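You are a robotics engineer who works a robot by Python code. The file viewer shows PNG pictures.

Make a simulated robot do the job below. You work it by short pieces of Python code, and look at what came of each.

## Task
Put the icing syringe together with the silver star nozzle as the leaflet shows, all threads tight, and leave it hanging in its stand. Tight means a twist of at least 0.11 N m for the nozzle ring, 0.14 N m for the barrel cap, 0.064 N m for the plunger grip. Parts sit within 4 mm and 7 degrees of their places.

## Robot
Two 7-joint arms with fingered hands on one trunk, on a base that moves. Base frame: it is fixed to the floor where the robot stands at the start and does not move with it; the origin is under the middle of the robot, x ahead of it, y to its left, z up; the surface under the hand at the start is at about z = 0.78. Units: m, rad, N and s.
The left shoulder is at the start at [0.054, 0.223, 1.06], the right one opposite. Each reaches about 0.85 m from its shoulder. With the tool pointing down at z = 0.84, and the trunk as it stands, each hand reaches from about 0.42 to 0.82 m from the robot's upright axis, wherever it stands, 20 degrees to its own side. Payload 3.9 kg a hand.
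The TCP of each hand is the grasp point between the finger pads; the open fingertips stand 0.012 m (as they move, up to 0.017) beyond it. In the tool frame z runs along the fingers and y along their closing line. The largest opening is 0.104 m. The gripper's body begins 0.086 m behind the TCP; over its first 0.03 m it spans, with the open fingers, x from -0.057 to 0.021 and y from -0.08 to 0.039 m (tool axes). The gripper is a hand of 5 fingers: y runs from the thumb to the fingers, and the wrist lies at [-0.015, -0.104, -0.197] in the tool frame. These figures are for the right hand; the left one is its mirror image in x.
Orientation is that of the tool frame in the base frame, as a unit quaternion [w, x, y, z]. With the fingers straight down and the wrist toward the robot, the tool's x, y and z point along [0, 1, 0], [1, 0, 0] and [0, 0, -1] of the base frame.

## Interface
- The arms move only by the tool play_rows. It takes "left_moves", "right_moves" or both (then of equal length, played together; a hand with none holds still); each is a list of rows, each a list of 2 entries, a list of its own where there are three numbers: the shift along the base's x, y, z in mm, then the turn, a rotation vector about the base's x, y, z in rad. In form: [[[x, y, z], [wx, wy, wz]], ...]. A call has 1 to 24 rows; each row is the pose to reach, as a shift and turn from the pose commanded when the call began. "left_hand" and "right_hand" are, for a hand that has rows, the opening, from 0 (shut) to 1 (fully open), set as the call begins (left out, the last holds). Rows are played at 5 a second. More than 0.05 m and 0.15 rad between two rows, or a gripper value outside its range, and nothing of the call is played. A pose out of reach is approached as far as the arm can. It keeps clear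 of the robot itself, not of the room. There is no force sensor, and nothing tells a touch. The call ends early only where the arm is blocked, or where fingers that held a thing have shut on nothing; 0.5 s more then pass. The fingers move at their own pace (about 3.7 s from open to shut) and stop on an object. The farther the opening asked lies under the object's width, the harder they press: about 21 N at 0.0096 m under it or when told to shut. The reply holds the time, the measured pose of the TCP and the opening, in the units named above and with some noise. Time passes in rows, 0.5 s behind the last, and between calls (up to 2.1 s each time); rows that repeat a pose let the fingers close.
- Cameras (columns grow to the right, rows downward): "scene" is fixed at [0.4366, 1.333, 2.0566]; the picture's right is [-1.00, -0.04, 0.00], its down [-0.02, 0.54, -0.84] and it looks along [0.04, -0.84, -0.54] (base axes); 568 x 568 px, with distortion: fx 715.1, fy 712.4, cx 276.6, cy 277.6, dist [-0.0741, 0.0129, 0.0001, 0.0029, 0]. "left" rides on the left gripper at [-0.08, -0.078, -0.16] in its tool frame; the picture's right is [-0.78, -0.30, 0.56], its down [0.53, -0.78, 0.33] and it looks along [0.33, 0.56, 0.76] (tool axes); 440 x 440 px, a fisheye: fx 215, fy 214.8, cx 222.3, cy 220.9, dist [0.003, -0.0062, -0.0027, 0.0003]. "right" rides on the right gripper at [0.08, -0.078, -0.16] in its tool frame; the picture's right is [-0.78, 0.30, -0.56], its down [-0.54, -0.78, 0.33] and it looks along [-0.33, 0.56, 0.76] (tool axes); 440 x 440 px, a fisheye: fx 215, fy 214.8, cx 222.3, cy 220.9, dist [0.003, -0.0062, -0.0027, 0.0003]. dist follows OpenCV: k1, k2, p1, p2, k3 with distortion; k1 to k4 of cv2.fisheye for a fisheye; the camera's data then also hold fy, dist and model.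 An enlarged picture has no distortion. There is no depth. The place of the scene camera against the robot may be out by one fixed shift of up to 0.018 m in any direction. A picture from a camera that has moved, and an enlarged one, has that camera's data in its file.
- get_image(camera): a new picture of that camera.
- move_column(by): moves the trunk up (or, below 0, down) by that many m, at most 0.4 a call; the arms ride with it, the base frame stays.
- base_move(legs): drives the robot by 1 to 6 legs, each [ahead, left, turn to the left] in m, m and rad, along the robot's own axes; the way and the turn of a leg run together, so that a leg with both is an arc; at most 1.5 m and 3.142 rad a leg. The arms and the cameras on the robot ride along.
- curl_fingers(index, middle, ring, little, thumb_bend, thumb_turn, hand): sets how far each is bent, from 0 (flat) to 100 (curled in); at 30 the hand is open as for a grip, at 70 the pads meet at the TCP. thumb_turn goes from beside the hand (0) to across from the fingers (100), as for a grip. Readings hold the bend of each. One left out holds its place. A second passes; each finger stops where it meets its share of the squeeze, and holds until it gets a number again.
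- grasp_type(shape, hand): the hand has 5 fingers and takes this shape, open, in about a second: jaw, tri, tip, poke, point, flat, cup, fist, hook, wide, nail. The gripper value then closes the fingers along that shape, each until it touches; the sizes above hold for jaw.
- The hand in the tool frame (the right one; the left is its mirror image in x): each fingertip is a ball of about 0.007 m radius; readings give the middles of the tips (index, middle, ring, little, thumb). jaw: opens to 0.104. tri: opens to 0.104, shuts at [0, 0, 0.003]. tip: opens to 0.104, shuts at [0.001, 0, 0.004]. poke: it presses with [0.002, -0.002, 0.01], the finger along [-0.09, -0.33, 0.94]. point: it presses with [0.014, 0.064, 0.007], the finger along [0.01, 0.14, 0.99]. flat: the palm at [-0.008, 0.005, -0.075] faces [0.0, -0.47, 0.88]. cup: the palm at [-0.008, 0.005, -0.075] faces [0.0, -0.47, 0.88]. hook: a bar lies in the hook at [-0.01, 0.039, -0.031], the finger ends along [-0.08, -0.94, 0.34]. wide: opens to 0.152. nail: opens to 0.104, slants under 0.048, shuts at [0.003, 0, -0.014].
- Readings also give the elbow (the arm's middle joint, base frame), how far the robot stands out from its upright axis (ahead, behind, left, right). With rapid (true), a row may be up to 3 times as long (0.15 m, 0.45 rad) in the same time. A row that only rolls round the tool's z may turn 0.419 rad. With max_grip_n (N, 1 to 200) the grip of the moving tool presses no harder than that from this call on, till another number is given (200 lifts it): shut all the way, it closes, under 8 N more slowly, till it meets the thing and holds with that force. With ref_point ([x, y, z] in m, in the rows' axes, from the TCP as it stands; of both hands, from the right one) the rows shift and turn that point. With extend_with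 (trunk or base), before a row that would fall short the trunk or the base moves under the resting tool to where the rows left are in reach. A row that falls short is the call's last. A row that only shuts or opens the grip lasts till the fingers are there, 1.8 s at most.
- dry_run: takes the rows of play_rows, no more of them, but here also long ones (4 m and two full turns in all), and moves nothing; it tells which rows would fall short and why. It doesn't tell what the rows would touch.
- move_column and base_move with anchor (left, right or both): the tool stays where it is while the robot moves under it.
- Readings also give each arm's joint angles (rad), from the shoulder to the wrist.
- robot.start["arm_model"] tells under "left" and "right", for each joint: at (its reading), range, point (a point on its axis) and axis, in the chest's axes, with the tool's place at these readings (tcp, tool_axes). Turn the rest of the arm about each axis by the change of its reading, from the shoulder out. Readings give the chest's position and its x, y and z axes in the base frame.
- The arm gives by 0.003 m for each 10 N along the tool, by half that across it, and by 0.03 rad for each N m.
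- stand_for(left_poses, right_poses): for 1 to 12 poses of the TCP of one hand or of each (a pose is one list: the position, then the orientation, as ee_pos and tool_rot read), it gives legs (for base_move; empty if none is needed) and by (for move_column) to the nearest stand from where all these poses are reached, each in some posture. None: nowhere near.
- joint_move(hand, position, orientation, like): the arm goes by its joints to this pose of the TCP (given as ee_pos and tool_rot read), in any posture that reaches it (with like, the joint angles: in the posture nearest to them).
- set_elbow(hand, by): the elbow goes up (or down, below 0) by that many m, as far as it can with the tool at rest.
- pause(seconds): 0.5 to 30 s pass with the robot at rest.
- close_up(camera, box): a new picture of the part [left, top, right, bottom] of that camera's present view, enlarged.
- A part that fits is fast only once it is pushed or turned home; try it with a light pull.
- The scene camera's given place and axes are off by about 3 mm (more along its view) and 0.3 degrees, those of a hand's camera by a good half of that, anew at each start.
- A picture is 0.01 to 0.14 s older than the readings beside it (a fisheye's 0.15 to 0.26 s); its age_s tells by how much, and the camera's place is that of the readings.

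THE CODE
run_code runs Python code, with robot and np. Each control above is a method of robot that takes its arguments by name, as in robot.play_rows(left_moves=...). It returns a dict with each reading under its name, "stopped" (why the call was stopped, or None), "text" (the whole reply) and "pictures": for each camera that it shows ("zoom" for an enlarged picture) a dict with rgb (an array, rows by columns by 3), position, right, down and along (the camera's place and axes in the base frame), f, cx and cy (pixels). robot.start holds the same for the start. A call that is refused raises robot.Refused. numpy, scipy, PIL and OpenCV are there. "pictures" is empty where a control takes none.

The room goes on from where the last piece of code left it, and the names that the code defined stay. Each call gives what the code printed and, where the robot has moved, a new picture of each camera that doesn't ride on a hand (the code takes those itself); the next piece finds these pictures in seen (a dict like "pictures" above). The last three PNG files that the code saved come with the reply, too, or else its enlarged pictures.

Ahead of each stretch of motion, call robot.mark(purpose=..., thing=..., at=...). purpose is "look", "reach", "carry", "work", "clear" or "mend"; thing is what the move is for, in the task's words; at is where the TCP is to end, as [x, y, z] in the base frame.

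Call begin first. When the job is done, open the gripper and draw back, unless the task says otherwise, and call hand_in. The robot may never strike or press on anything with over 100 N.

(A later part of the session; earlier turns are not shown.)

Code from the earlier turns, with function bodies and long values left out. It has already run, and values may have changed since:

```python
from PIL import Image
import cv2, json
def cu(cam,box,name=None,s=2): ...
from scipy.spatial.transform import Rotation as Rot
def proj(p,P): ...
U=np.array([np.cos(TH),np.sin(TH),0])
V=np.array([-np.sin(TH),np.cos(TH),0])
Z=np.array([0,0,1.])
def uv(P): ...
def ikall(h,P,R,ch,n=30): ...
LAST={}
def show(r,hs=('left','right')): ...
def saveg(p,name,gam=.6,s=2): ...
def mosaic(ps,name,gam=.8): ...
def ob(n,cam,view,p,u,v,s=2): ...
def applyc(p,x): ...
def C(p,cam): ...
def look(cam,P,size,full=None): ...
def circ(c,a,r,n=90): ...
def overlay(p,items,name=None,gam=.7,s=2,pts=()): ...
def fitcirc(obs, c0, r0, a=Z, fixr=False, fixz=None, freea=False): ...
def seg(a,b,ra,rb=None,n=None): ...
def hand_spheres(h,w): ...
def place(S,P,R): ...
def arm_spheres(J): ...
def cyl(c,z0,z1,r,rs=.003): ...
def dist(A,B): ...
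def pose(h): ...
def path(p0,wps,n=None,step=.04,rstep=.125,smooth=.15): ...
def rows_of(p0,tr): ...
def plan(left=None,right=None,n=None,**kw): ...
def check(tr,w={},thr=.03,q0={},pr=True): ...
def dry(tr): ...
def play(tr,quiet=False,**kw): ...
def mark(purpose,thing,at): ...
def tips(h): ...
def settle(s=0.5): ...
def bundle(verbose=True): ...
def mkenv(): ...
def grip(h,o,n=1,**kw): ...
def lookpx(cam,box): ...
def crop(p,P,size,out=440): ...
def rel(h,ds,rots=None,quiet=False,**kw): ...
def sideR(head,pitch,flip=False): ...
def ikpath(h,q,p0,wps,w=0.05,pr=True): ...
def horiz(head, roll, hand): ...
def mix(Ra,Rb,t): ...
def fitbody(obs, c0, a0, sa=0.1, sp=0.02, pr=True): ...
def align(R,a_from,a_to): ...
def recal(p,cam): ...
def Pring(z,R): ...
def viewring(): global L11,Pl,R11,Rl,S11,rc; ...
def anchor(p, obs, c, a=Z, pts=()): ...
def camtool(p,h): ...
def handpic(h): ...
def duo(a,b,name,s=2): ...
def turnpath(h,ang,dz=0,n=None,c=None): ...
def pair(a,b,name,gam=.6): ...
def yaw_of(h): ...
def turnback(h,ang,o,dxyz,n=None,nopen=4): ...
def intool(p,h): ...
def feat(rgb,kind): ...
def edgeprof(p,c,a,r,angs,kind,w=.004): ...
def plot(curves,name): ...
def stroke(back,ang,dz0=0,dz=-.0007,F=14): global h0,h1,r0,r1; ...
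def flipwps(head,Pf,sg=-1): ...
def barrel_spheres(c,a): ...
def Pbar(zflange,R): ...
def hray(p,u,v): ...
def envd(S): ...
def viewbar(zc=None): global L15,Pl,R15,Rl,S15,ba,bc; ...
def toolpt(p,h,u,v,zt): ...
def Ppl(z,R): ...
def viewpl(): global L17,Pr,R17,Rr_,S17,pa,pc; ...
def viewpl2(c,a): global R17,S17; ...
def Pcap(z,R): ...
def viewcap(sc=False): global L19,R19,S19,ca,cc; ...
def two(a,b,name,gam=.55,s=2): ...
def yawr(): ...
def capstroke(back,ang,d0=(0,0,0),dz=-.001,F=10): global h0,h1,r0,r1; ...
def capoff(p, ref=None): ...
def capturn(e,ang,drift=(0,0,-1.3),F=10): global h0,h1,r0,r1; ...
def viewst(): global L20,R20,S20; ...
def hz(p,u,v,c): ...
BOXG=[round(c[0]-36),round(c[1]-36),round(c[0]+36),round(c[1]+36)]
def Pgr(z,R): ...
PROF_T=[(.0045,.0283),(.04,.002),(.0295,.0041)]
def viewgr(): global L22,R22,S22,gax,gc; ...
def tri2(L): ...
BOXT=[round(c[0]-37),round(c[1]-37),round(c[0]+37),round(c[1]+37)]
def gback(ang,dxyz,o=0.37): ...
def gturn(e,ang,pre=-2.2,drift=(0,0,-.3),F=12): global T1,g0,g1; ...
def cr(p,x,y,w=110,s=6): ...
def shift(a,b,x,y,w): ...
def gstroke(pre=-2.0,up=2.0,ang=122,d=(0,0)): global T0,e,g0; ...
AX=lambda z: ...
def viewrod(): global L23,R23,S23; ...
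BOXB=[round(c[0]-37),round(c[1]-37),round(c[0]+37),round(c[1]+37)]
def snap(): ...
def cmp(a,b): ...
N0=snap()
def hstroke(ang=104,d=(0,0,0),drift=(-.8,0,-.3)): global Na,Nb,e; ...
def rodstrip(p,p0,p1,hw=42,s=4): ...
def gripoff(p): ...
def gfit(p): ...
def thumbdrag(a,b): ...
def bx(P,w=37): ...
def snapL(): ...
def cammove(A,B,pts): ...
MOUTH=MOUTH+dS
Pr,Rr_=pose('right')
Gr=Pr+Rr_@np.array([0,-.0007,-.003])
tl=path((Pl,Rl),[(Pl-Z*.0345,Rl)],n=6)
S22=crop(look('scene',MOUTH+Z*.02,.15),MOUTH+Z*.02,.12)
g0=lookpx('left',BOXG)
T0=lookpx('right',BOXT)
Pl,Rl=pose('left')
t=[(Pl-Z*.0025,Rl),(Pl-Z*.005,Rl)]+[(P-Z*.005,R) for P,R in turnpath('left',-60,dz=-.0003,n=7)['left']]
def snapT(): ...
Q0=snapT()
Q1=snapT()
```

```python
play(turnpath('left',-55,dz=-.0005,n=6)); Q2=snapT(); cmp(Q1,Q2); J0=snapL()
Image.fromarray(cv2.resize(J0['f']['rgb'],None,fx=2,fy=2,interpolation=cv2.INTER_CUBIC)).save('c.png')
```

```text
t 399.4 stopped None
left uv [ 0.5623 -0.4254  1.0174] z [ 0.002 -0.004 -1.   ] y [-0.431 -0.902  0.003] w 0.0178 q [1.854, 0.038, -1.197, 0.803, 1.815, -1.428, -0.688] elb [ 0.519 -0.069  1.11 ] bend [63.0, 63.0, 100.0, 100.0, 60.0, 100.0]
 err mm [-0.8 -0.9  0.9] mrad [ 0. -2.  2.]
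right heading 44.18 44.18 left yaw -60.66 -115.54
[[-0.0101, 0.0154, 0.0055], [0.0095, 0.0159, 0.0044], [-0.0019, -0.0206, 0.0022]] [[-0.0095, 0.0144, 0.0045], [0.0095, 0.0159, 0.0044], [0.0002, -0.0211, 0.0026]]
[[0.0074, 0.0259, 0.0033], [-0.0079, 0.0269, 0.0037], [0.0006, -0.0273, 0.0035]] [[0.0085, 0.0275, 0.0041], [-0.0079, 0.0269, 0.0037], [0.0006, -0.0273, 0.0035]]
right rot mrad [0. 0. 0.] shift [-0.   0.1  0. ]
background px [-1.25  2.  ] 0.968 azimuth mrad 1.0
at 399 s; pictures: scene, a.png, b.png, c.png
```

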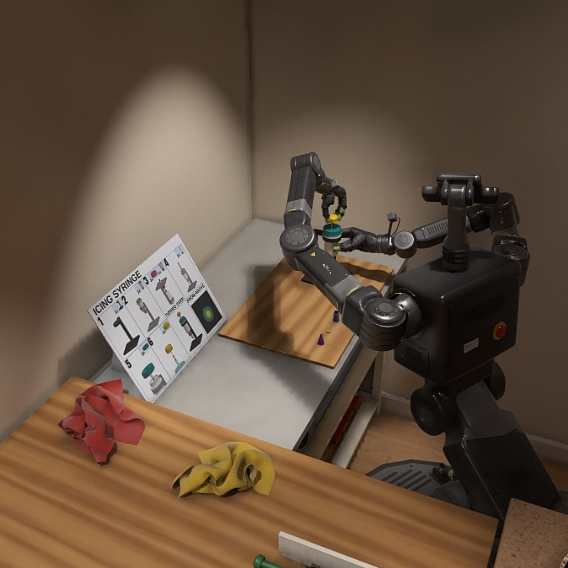

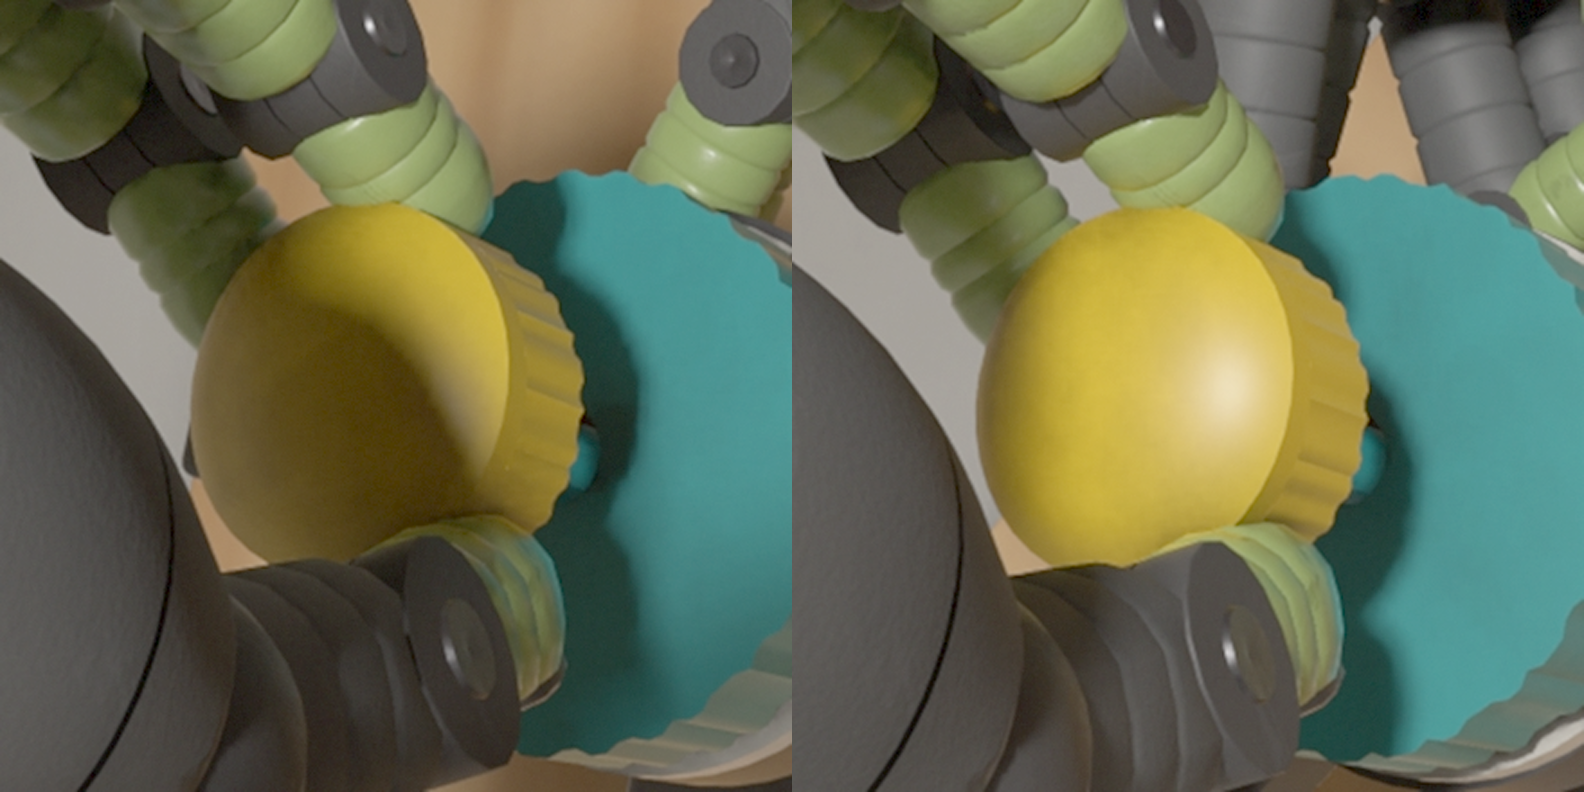

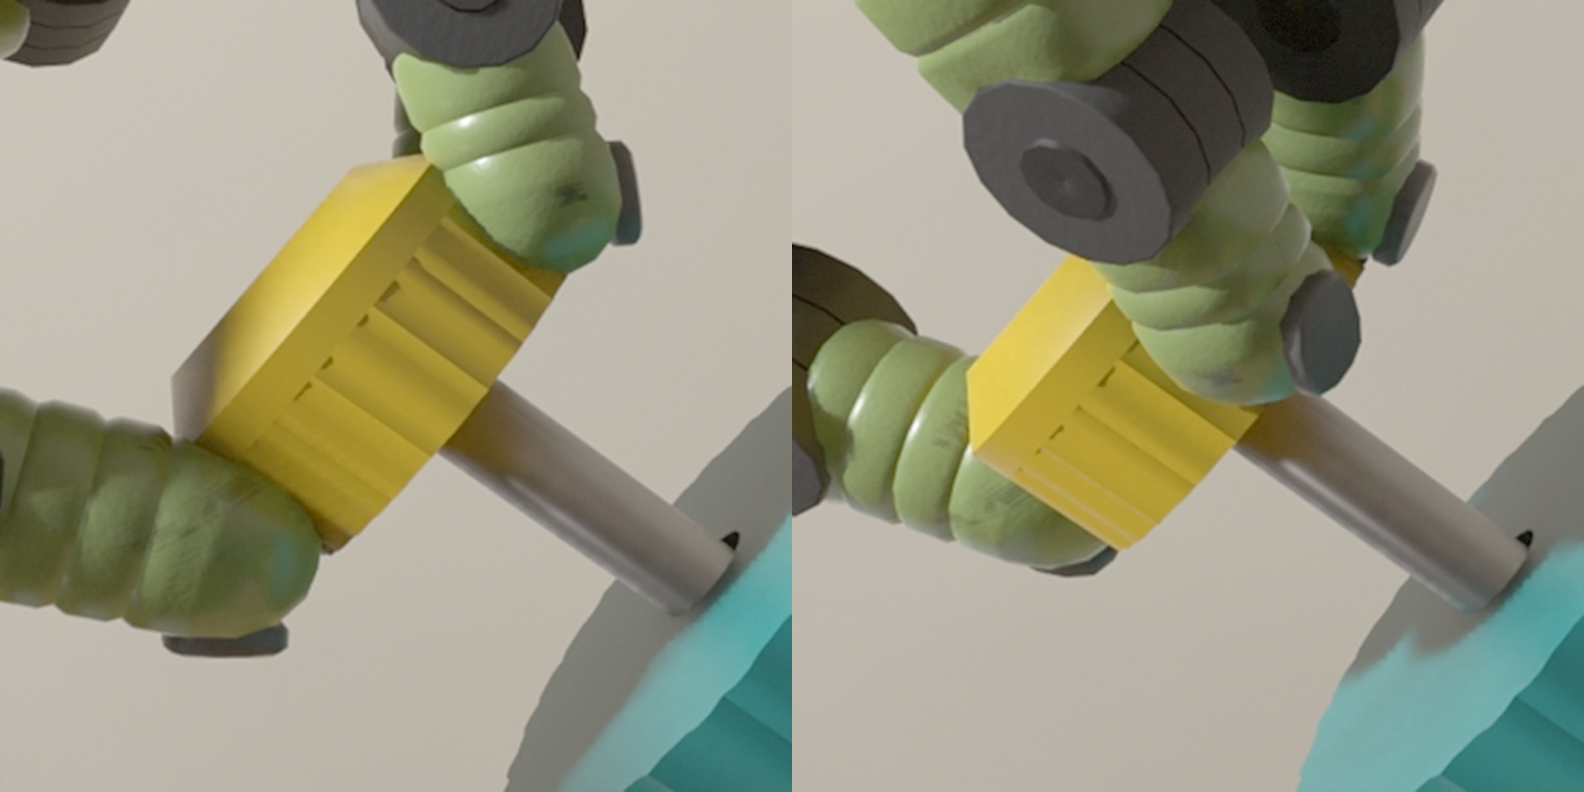

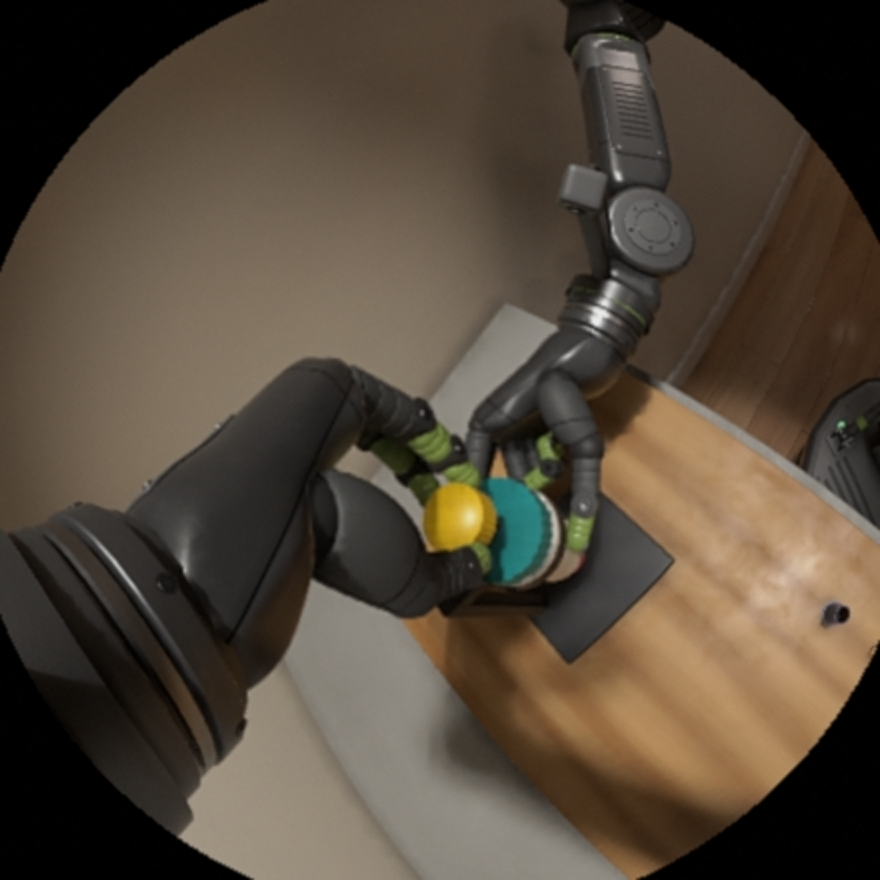

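```python
print(BOXG,BOXT)
viewst()
```

```text
[195, 222, 267, 294] [96, 166, 170, 240]
at 399 s; pictures: a.png, b.png, c.png
```

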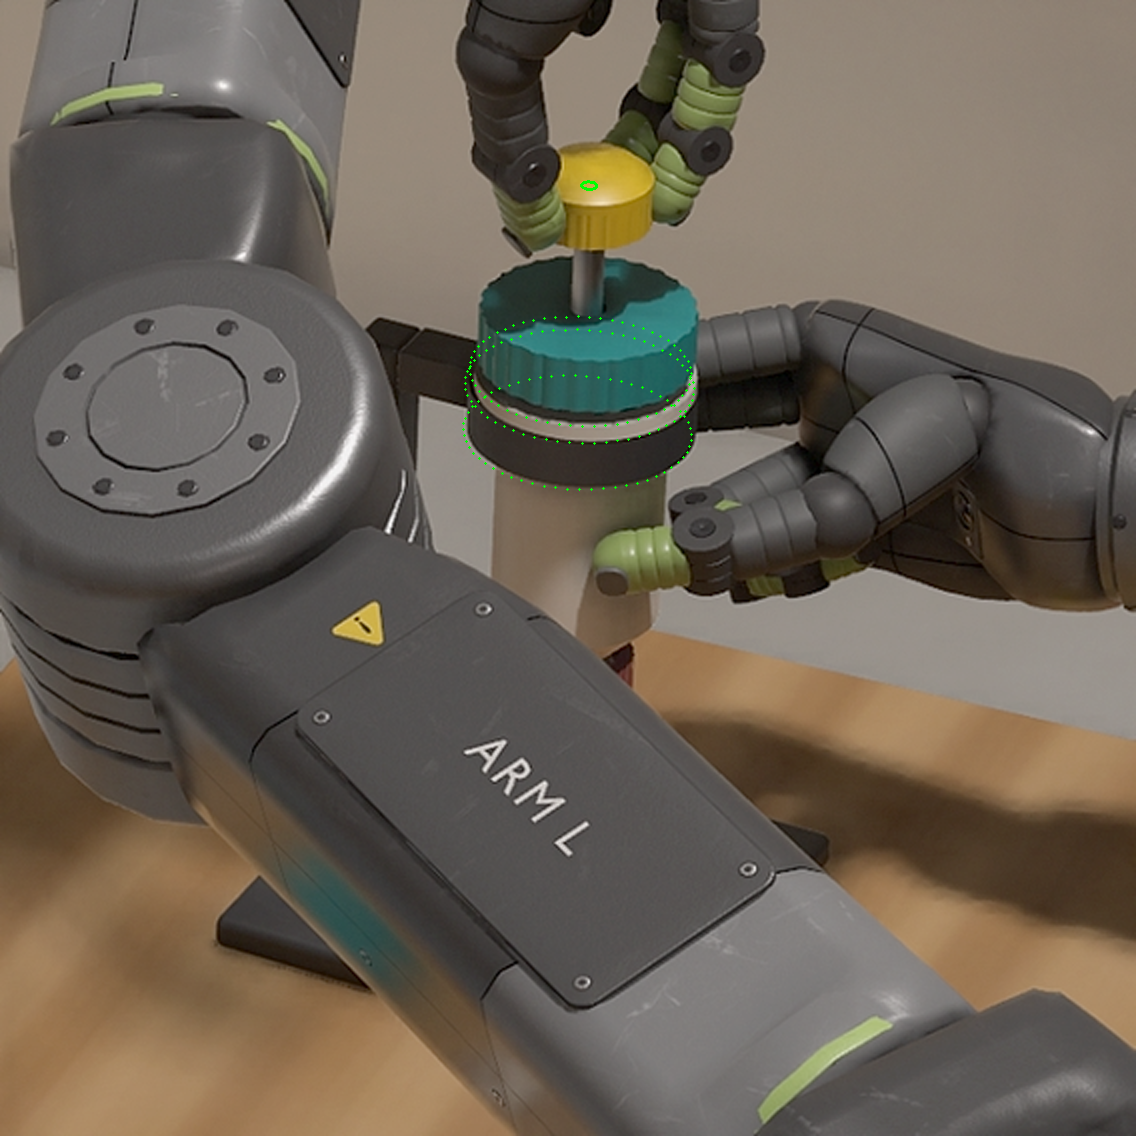

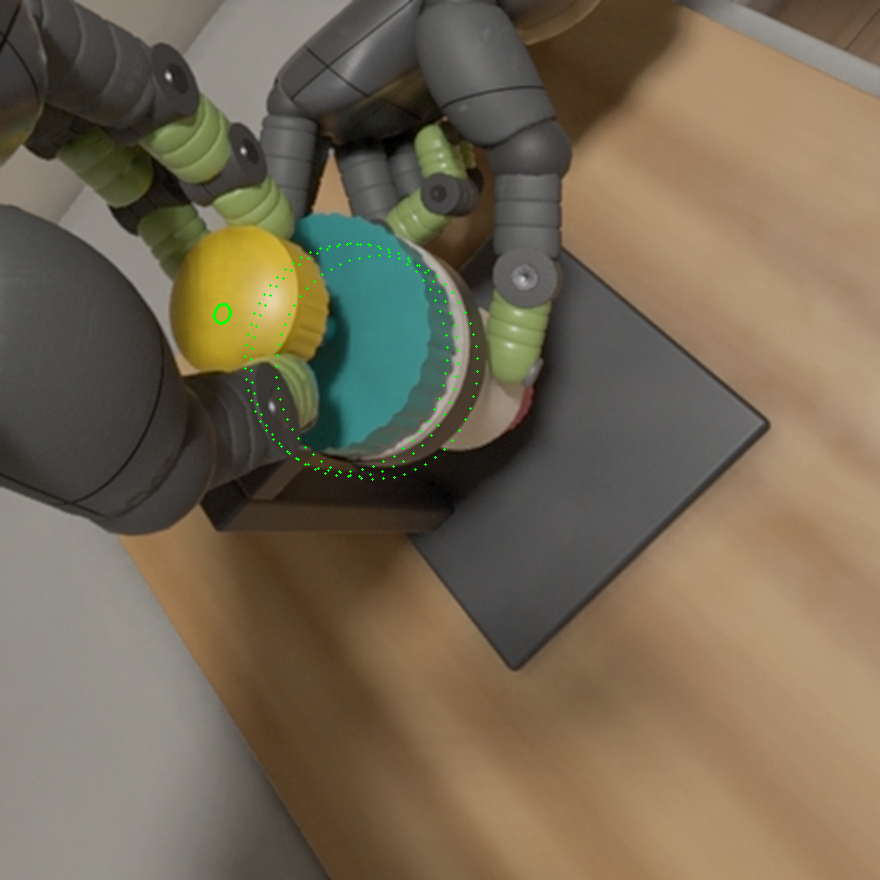

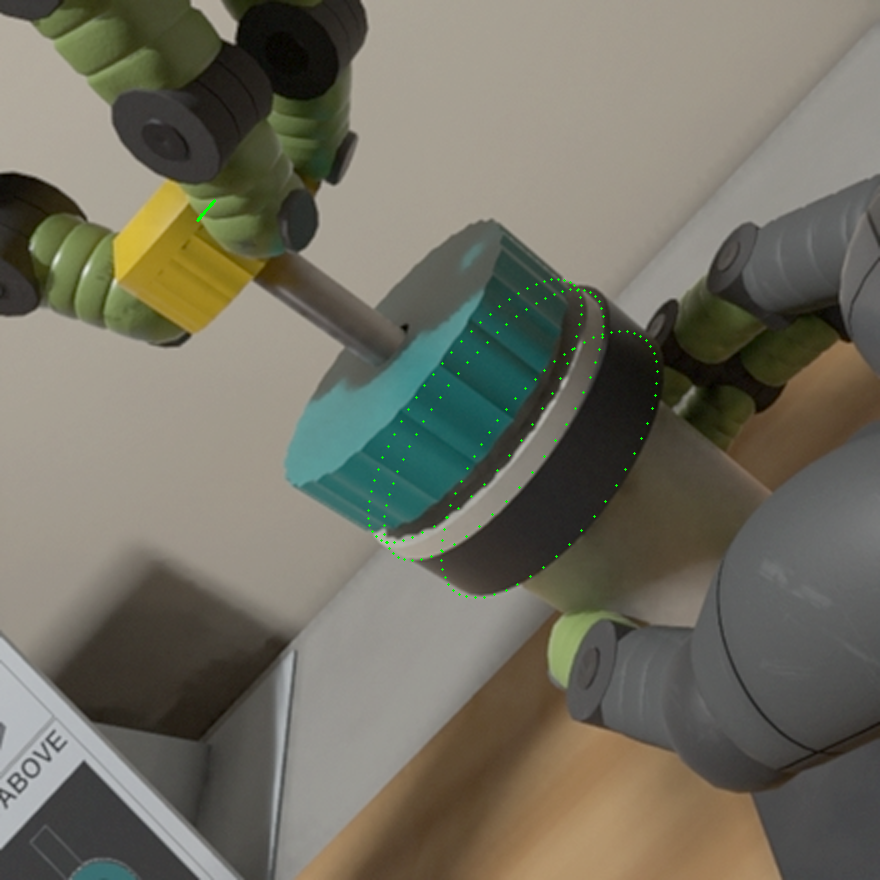

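```python
f=robot.get_image(camera='left')['pictures']['left']
im=cv2.resize(f['rgb'],None,fx=3,fy=3,interpolation=cv2.INTER_CUBIC)
im=(255*(im/255.)**.7).astype(np.uint8)
for x in range(0,440,40):
    cv2.line(im,(x*3,0),(x*3,12),(255,0,0),1); cv2.putText(im,str(x),(x*3+2,24),0,.45,(255,0,0),1)
    cv2.line(im,(0,x*3),(12,x*3),(255,0,0),1); cv2.putText(im,str(x),(14,x*3+5),0,.45,(255,0,0),1)
from PIL import Image
Image.fromarray(im).save('a.png')
print(uv(f['position']),uv(f['along']),uv(f['right']),uv(f['down']))
```

```text
[ 0.522  -0.3184  1.1777] [ 0.063  -0.6489 -0.7583] [-0.5711  0.5998 -0.5605] [ 0.8185  0.4682 -0.3328]
at 399 s; pictures: a.png
```

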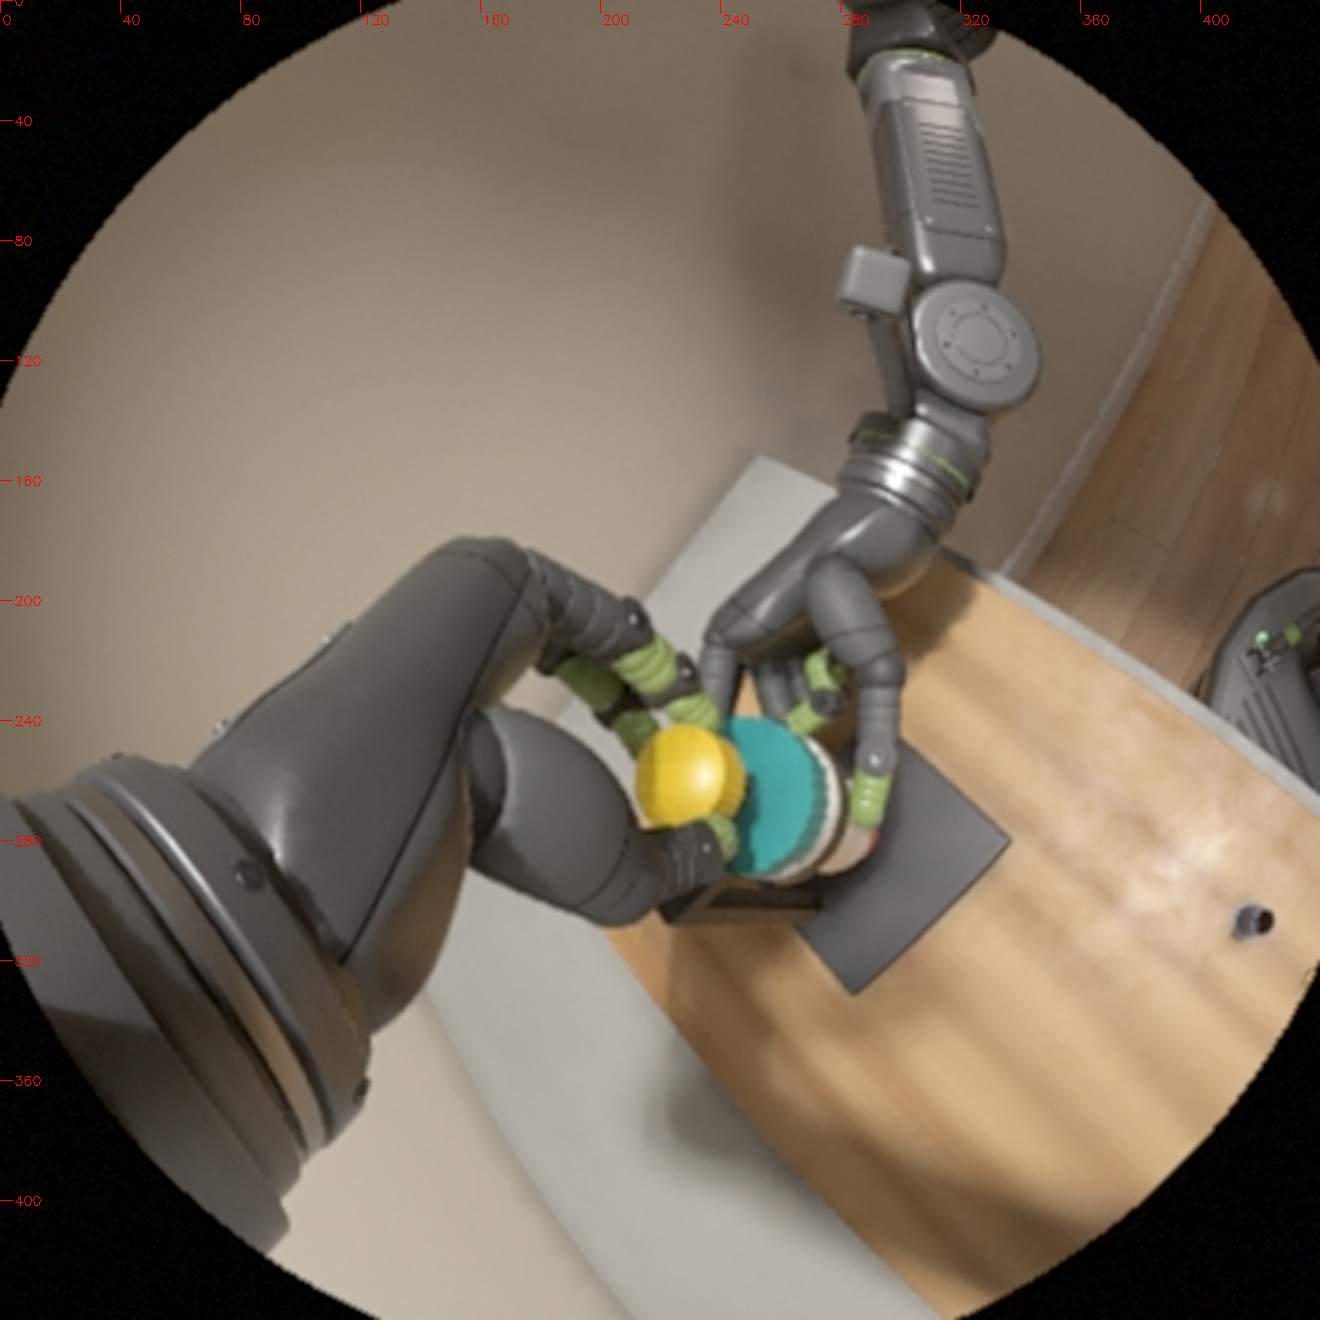

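```python
PB=[([398,287,438,327],.805),([318,262,354,298],.795),([267,313,303,349],.795),([235,134,271,170],.77),([406,196,439,229],.15),([245,368,285,408],.785),([362,90,402,130],.02),([150,365,190,405],.77),([350,196,384,230],.78)]
def snapF(): 
    return [cu('left',b) for b,z in PB]
def cam6(A,B,T=None,use=None):
    T=pose('left')[0] if T is None else T; x=np.zeros(6); M3=np.stack([U,V,Z],1); D=[]
    for i,(a,b,(bx,z)) in enumerate(zip(A,B,PB)):
        if use and i not in use: continue
        N=a['rgb'].shape[0]; uu,vv=np.meshgrid(np.arange(50,N-50,3),np.arange(50,N-50,3)); uu=uu.ravel().astype(np.float32); vv=vv.ravel().astype(np.float32)
        d=np.outer((uu-a['cx'])/a['f'],a['right'])+np.outer((vv-a['cy'])/a.get('fy',a['f']),a['down'])+np.array(a['along']); X=np.array(a['position'])+d*((z-a['position'][2])/d[:,2])[:,None]
        D.append((a,b,uu,vv,X))
    def pr(a,X,x): return proj(a,T+(X-T-M3@x[:3]*1e-3)@Rot.from_rotvec(M3@x[3:]*1e-3).as_matrix())
    sm=lambda I,p: cv2.remap(I,p[:,0].astype(np.float32)[None],p[:,1].astype(np.float32)[None],cv2.INTER_LINEAR,borderMode=cv2.BORDER_REPLICATE)[0]
    for sg in (16,8,4,2.5):
        G=[]
        for a,b,uu,vv,X in D:
            g=lambda p:(lambda L:cv2.GaussianBlur(L,(0,0),sg)-cv2.GaussianBlur(L,(0,0),sg*3))(np.log(p['rgb'].astype(np.float32).mean(2)+8))
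            ga,gb=g(a),g(b); gy,gx=np.gradient(gb); G.append((sm(ga,np.c_[uu,vv]),gb,gx,gy,1/ga[50:-50,50:-50].std()**.7))
        for it in range(5):
            rows=[];rhs=[]
            for (a,b,uu,vv,X),(va,gb,gx,gy,wt) in zip(D,G):
                p=pr(a,X,x); Gx,Gy=sm(gx,p),sm(gy,p); J=np.stack([(lambda e:Gx*e[:,0]+Gy*e[:,1])((pr(a,X,x+.1*np.eye(6)[k])-p)*10) for k in range(6)],1)
                rows.append(J*wt); rhs.append((va-sm(gb,p))*wt)
            M=np.vstack(rows); y=np.concatenate(rhs); x+=np.linalg.lstsq(M,y,rcond=None)[0]
    sd=np.sqrt(np.diag(np.linalg.inv(M.T@M))*np.var(y)*10); print('mm',x[:3].round(2),'mrad',x[3:].round(2),'sd',sd.round(2),'res',[round(float(r.std()),3) for r in rhs]); return x
F0=snapF(); F0b=snapF(); cam6(F0,F0b)
def sheet(F,name): Image.fromarray(np.vstack([np.hstack([cv2.resize(p['rgb'],(400,400)) for p in F[i*3:i*3+3]]) for i in range(3)])).save(name)
sheet(F0,'a.png'); T0_=snapT()
print(uv(AX(.92)),uv(pose('right')[0]))
```

```text
mm [ 0.03 -0.02  0.01] mrad [ 0.02  0.02 -0.03] sd [0.   0.   0.   0.01 0.01 0.01] res [0.016, 0.01, 0.015, 0.026, 0.015, 0.061, 0.028, 0.031, 0.017]
[ 0.5655 -0.4258  0.92  ] [ 0.561  -0.4272  0.9211]
at 399 s; pictures: a.png
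```

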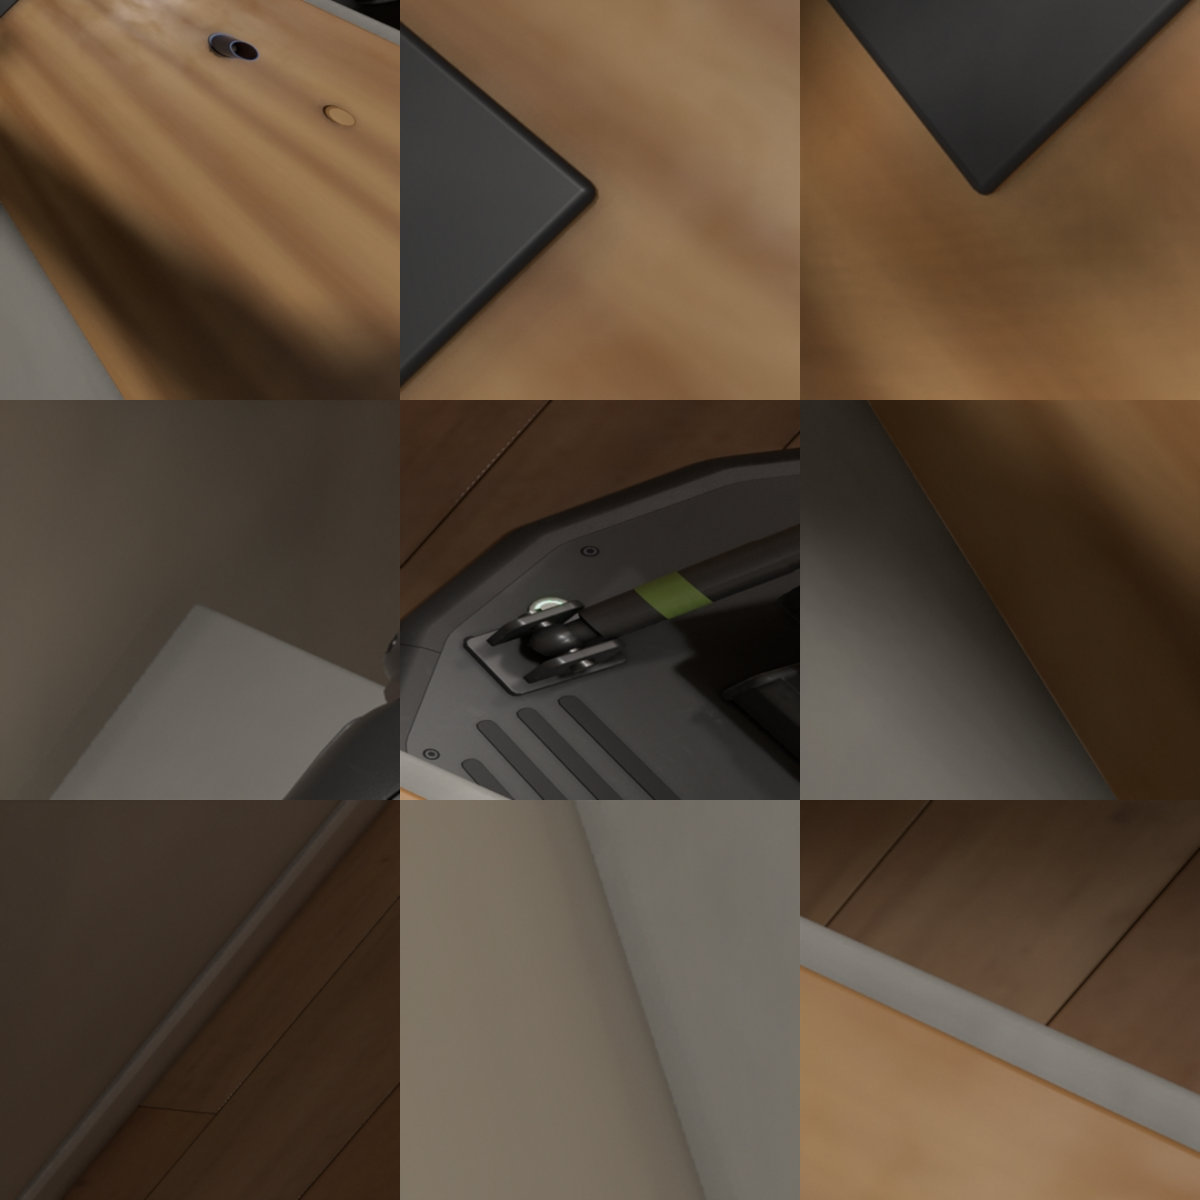

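```python
PB[0]=([400,290,426,318],.805); PB[8]=([342,200,368,226],.78)
F0=snapF(); sheet(F0,'c.png'); P0l=pose('left'); q0l=LAST['left_joint angles']
mark('clear','plunger grip',pose('left')[0])
r=rel('left',[(0,0,0)]*2,left_hand=0.40)
F1=snapF()
cam6(F0,F1,P0l[0]); cam6(F0,F1,P0l[0],use=[0,3,4,5,6,7]); cam6(F0,F1,P0l[0],use=[0,1,2,3,4,6])
print(q0l,LAST['left_joint angles'])
T1_=snapT(); cmp(T0_,T1_)
```

```text
t 401.1 stopped None
left uv [ 0.5633 -0.4243  1.0129] z [ 0.004 -0.    -1.   ] y [-0.433 -0.901 -0.002] w 0.0419 q [1.848, 0.04, -1.201, 0.808, 1.812, -1.428, -0.688] elb [ 0.521 -0.065  1.11 ] bend [53.0, 54.0, 96.0, 97.0, 54.0, 100.0]
mm [ 0.52  0.49 -4.16] mrad [  3.76  -2.22 -57.14] sd [0.01 0.01 0.01 0.04 0.03 0.03] res [0.129, 0.026, 0.052, 0.315, 0.078, 0.112, 0.074, 0.087, 0.248]
mm [ 0.59  0.58 -4.37] mrad [  3.87  -2.25 -56.8 ] sd [0.01 0.01 0.02 0.05 0.03 0.04] res [0.128, 0.312, 0.074, 0.114, 0.07, 0.083]
mm [ 0.54  0.46 -4.15] mrad [  3.91  -2.34 -56.97] sd [0.01 0.01 0.02 0.04 0.03 0.03] res [0.129, 0.025, 0.054, 0.314, 0.073, 0.074]
[1.854, 0.038, -1.197, 0.803, 1.815, -1.428, -0.688] [1.848, 0.04, -1.201, 0.808, 1.812, -1.428, -0.688]
right heading 44.18 44.18 left yaw -115.54 -115.65
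[[-0.0095, 0.0144, 0.0045], [0.0095, 0.0159, 0.0044], [0.0002, -0.0211, 0.0026]] [[-0.0083, 0.0281, 0.0042], [0.0094, 0.0282, 0.0037], [-0.0002, -0.0293, 0.0033]]
[[0.0085, 0.0275, 0.0041], [-0.0079, 0.0269, 0.0037], [0.0006, -0.0273, 0.0035]] [[0.0075, 0.0258, 0.0043], [-0.0079, 0.0269, 0.0037], [0.0006, -0.0273, 0.0035]]
right rot mrad [ 1.7  2.6 -0.5] shift [-0.2 -0.4  0.1]
background px [ 1.   -0.75] 0.999 azimuth mrad -0.5
at 401 s; pictures: scene, a.png, b.png, c.png
```

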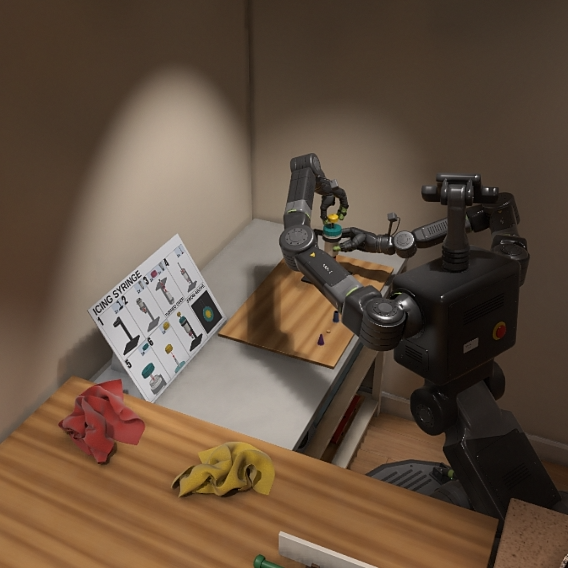

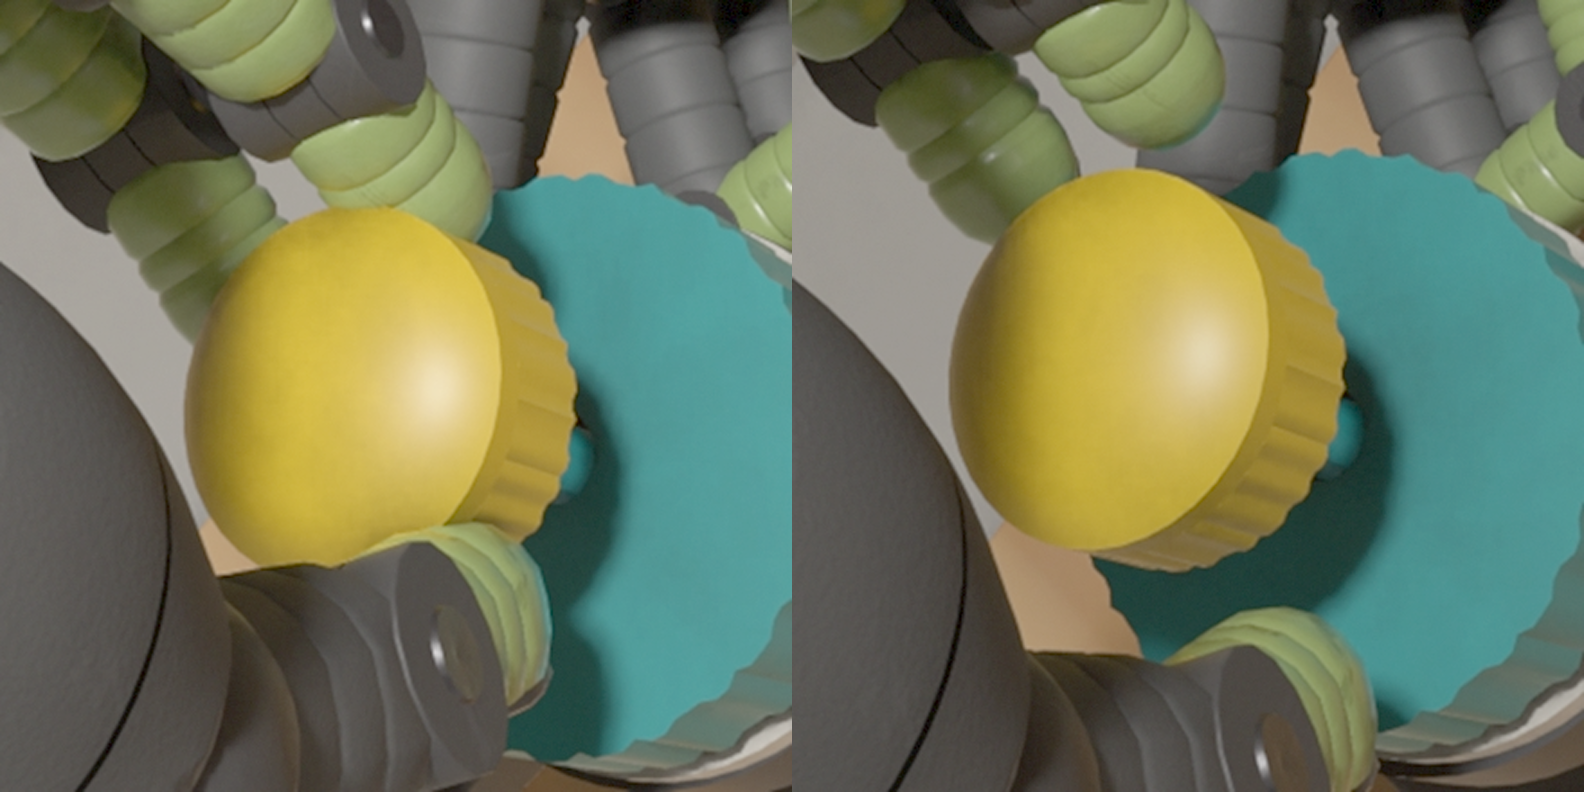

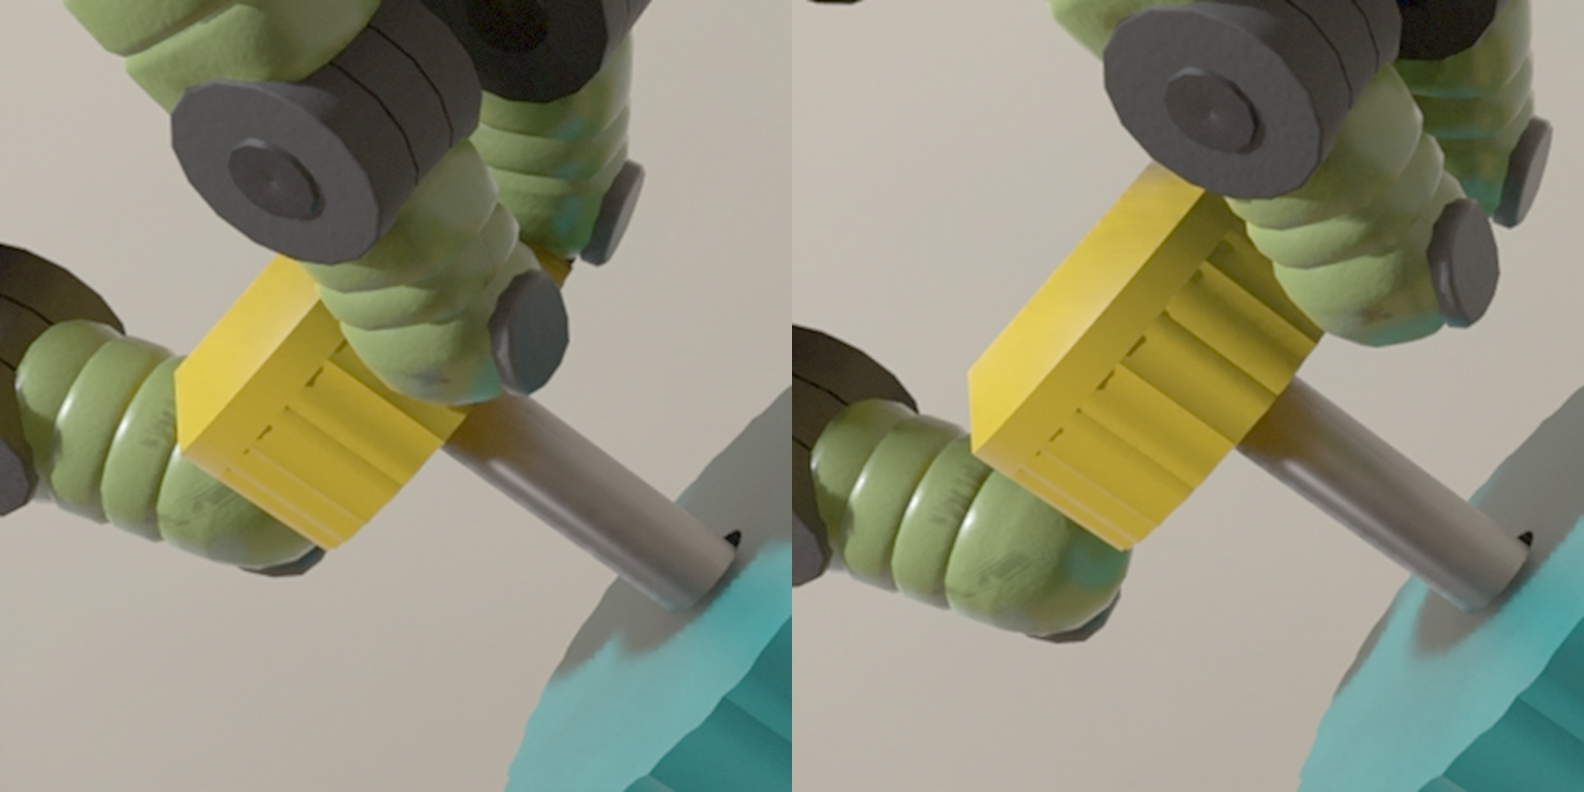

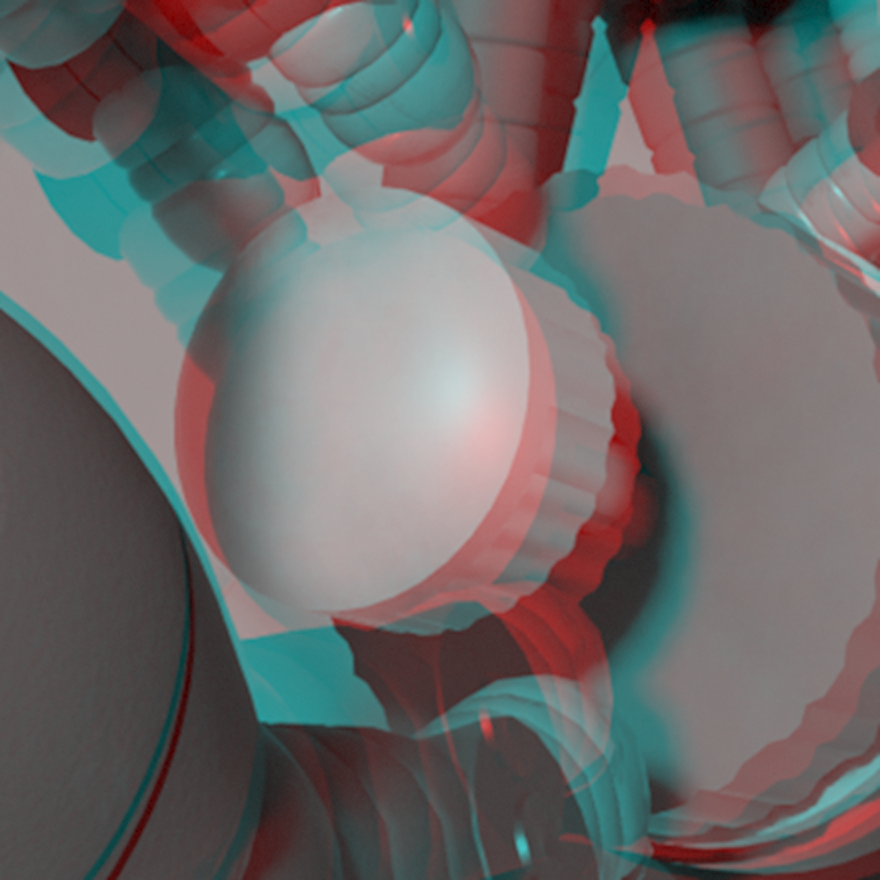

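```python
def Rc(p): return np.stack([p['right'],p['down'],p['along']],1)
for a,b in list(zip(F0,F1))[:4]:
    print((uv(Rot.from_matrix(Rc(b)@Rc(a).T).as_rotvec())*1e3).round(1),(uv(np.array(b['position'])-a['position'])*1e3).round(1),{k:(a[k],b[k]) for k in a if k not in('rgb','position','right','down','along')})
f1=robot.get_image(camera='left'); print(f1['text']); f1=f1['pictures']['left']
print({k:v for k,v in f.items() if k!='rgb'}); print({k:v for k,v in f1.items() if k!='rgb'}); print({k:v for k,v in J0['f'].items() if k!='rgb'})
duo(f,f1,'a.png'); duo(J0['f'],f,'b.png')
Image.fromarray(np.vstack([np.hstack([F[i]['rgb'] for i in (0,1,3,4)]) for F in (F0,F1)])).save('c.png')
```

```text
[ 5.5 -3.  -1.1] [ 1.4 -0.4 -3.9] {'f': (969.4, 969.4), 'cx': (-1113.5, -1113.5), 'cy': (-367.6, -367.6), 'age_s': (0.229, 0.23)}
[ 5.5 -3.  -1.1] [ 1.4 -0.4 -3.9] {'f': (1641.4, 1641.4), 'cx': (-785.7, -785.7), 'cy': (-307.2, -307.2), 'age_s': (0.229, 0.23)}
[ 5.5 -3.  -1.1] [ 1.4 -0.4 -3.9] {'f': (1641.4, 1641.4), 'cx': (-336.7, -336.7), 'cy': (-751.7, -751.7), 'age_s': (0.229, 0.23)}
[ 5.5 -3.  -1.1] [ 1.4 -0.4 -3.9] {'f': (1641.4, 1641.4), 'cx': (-30.2, -30.2), 'cy': (776.3, 776.3), 'age_s': (0.229, 0.23)}
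taken
{'position': array([ 0.3647, -0.4907,  1.1777]), 'right': array([-0.3048,  0.77  , -0.5605]), 'down': array([ 0.9343,  0.1275, -0.3328]), 'along': array([-0.1847, -0.6252, -0.7583]), 'f': 215.0, 'cx': 222.3, 'cy': 220.9, 'fy': 214.8, 'dist': array([ 0.003 , -0.0062, -0.0027,  0.0003]), 'model': 'fisheye', 'age_s': 0.229}
{'position': array([ 0.3659, -0.4916,  1.1738]), 'right': array([-0.3012,  0.7726, -0.559 ]), 'down': array([ 0.9361,  0.1279, -0.3278]), 'along': array([-0.1818, -0.6219, -0.7617]), 'f': 215.0, 'cx': 222.3, 'cy': 220.9, 'fy': 214.8, 'dist': array([ 0.003 , -0.0062, -0.0027,  0.0003]), 'model': 'fisheye', 'age_s': 0.23}
{'position': array([ 0.3647, -0.4907,  1.1777]), 'right': array([-0.3048,  0.77  , -0.5605]), 'down': array([ 0.9343,  0.1275, -0.3328]), 'along': array([-0.1847, -0.6252, -0.7583]), 'f': 215.0, 'cx': 222.3, 'cy': 220.9, 'fy': 214.8, 'dist': array([ 0.003 , -0.0062, -0.0027,  0.0003]), 'model': 'fisheye', 'age_s': 0.229}
at 401 s; pictures: a.png, b.png, c.png
```

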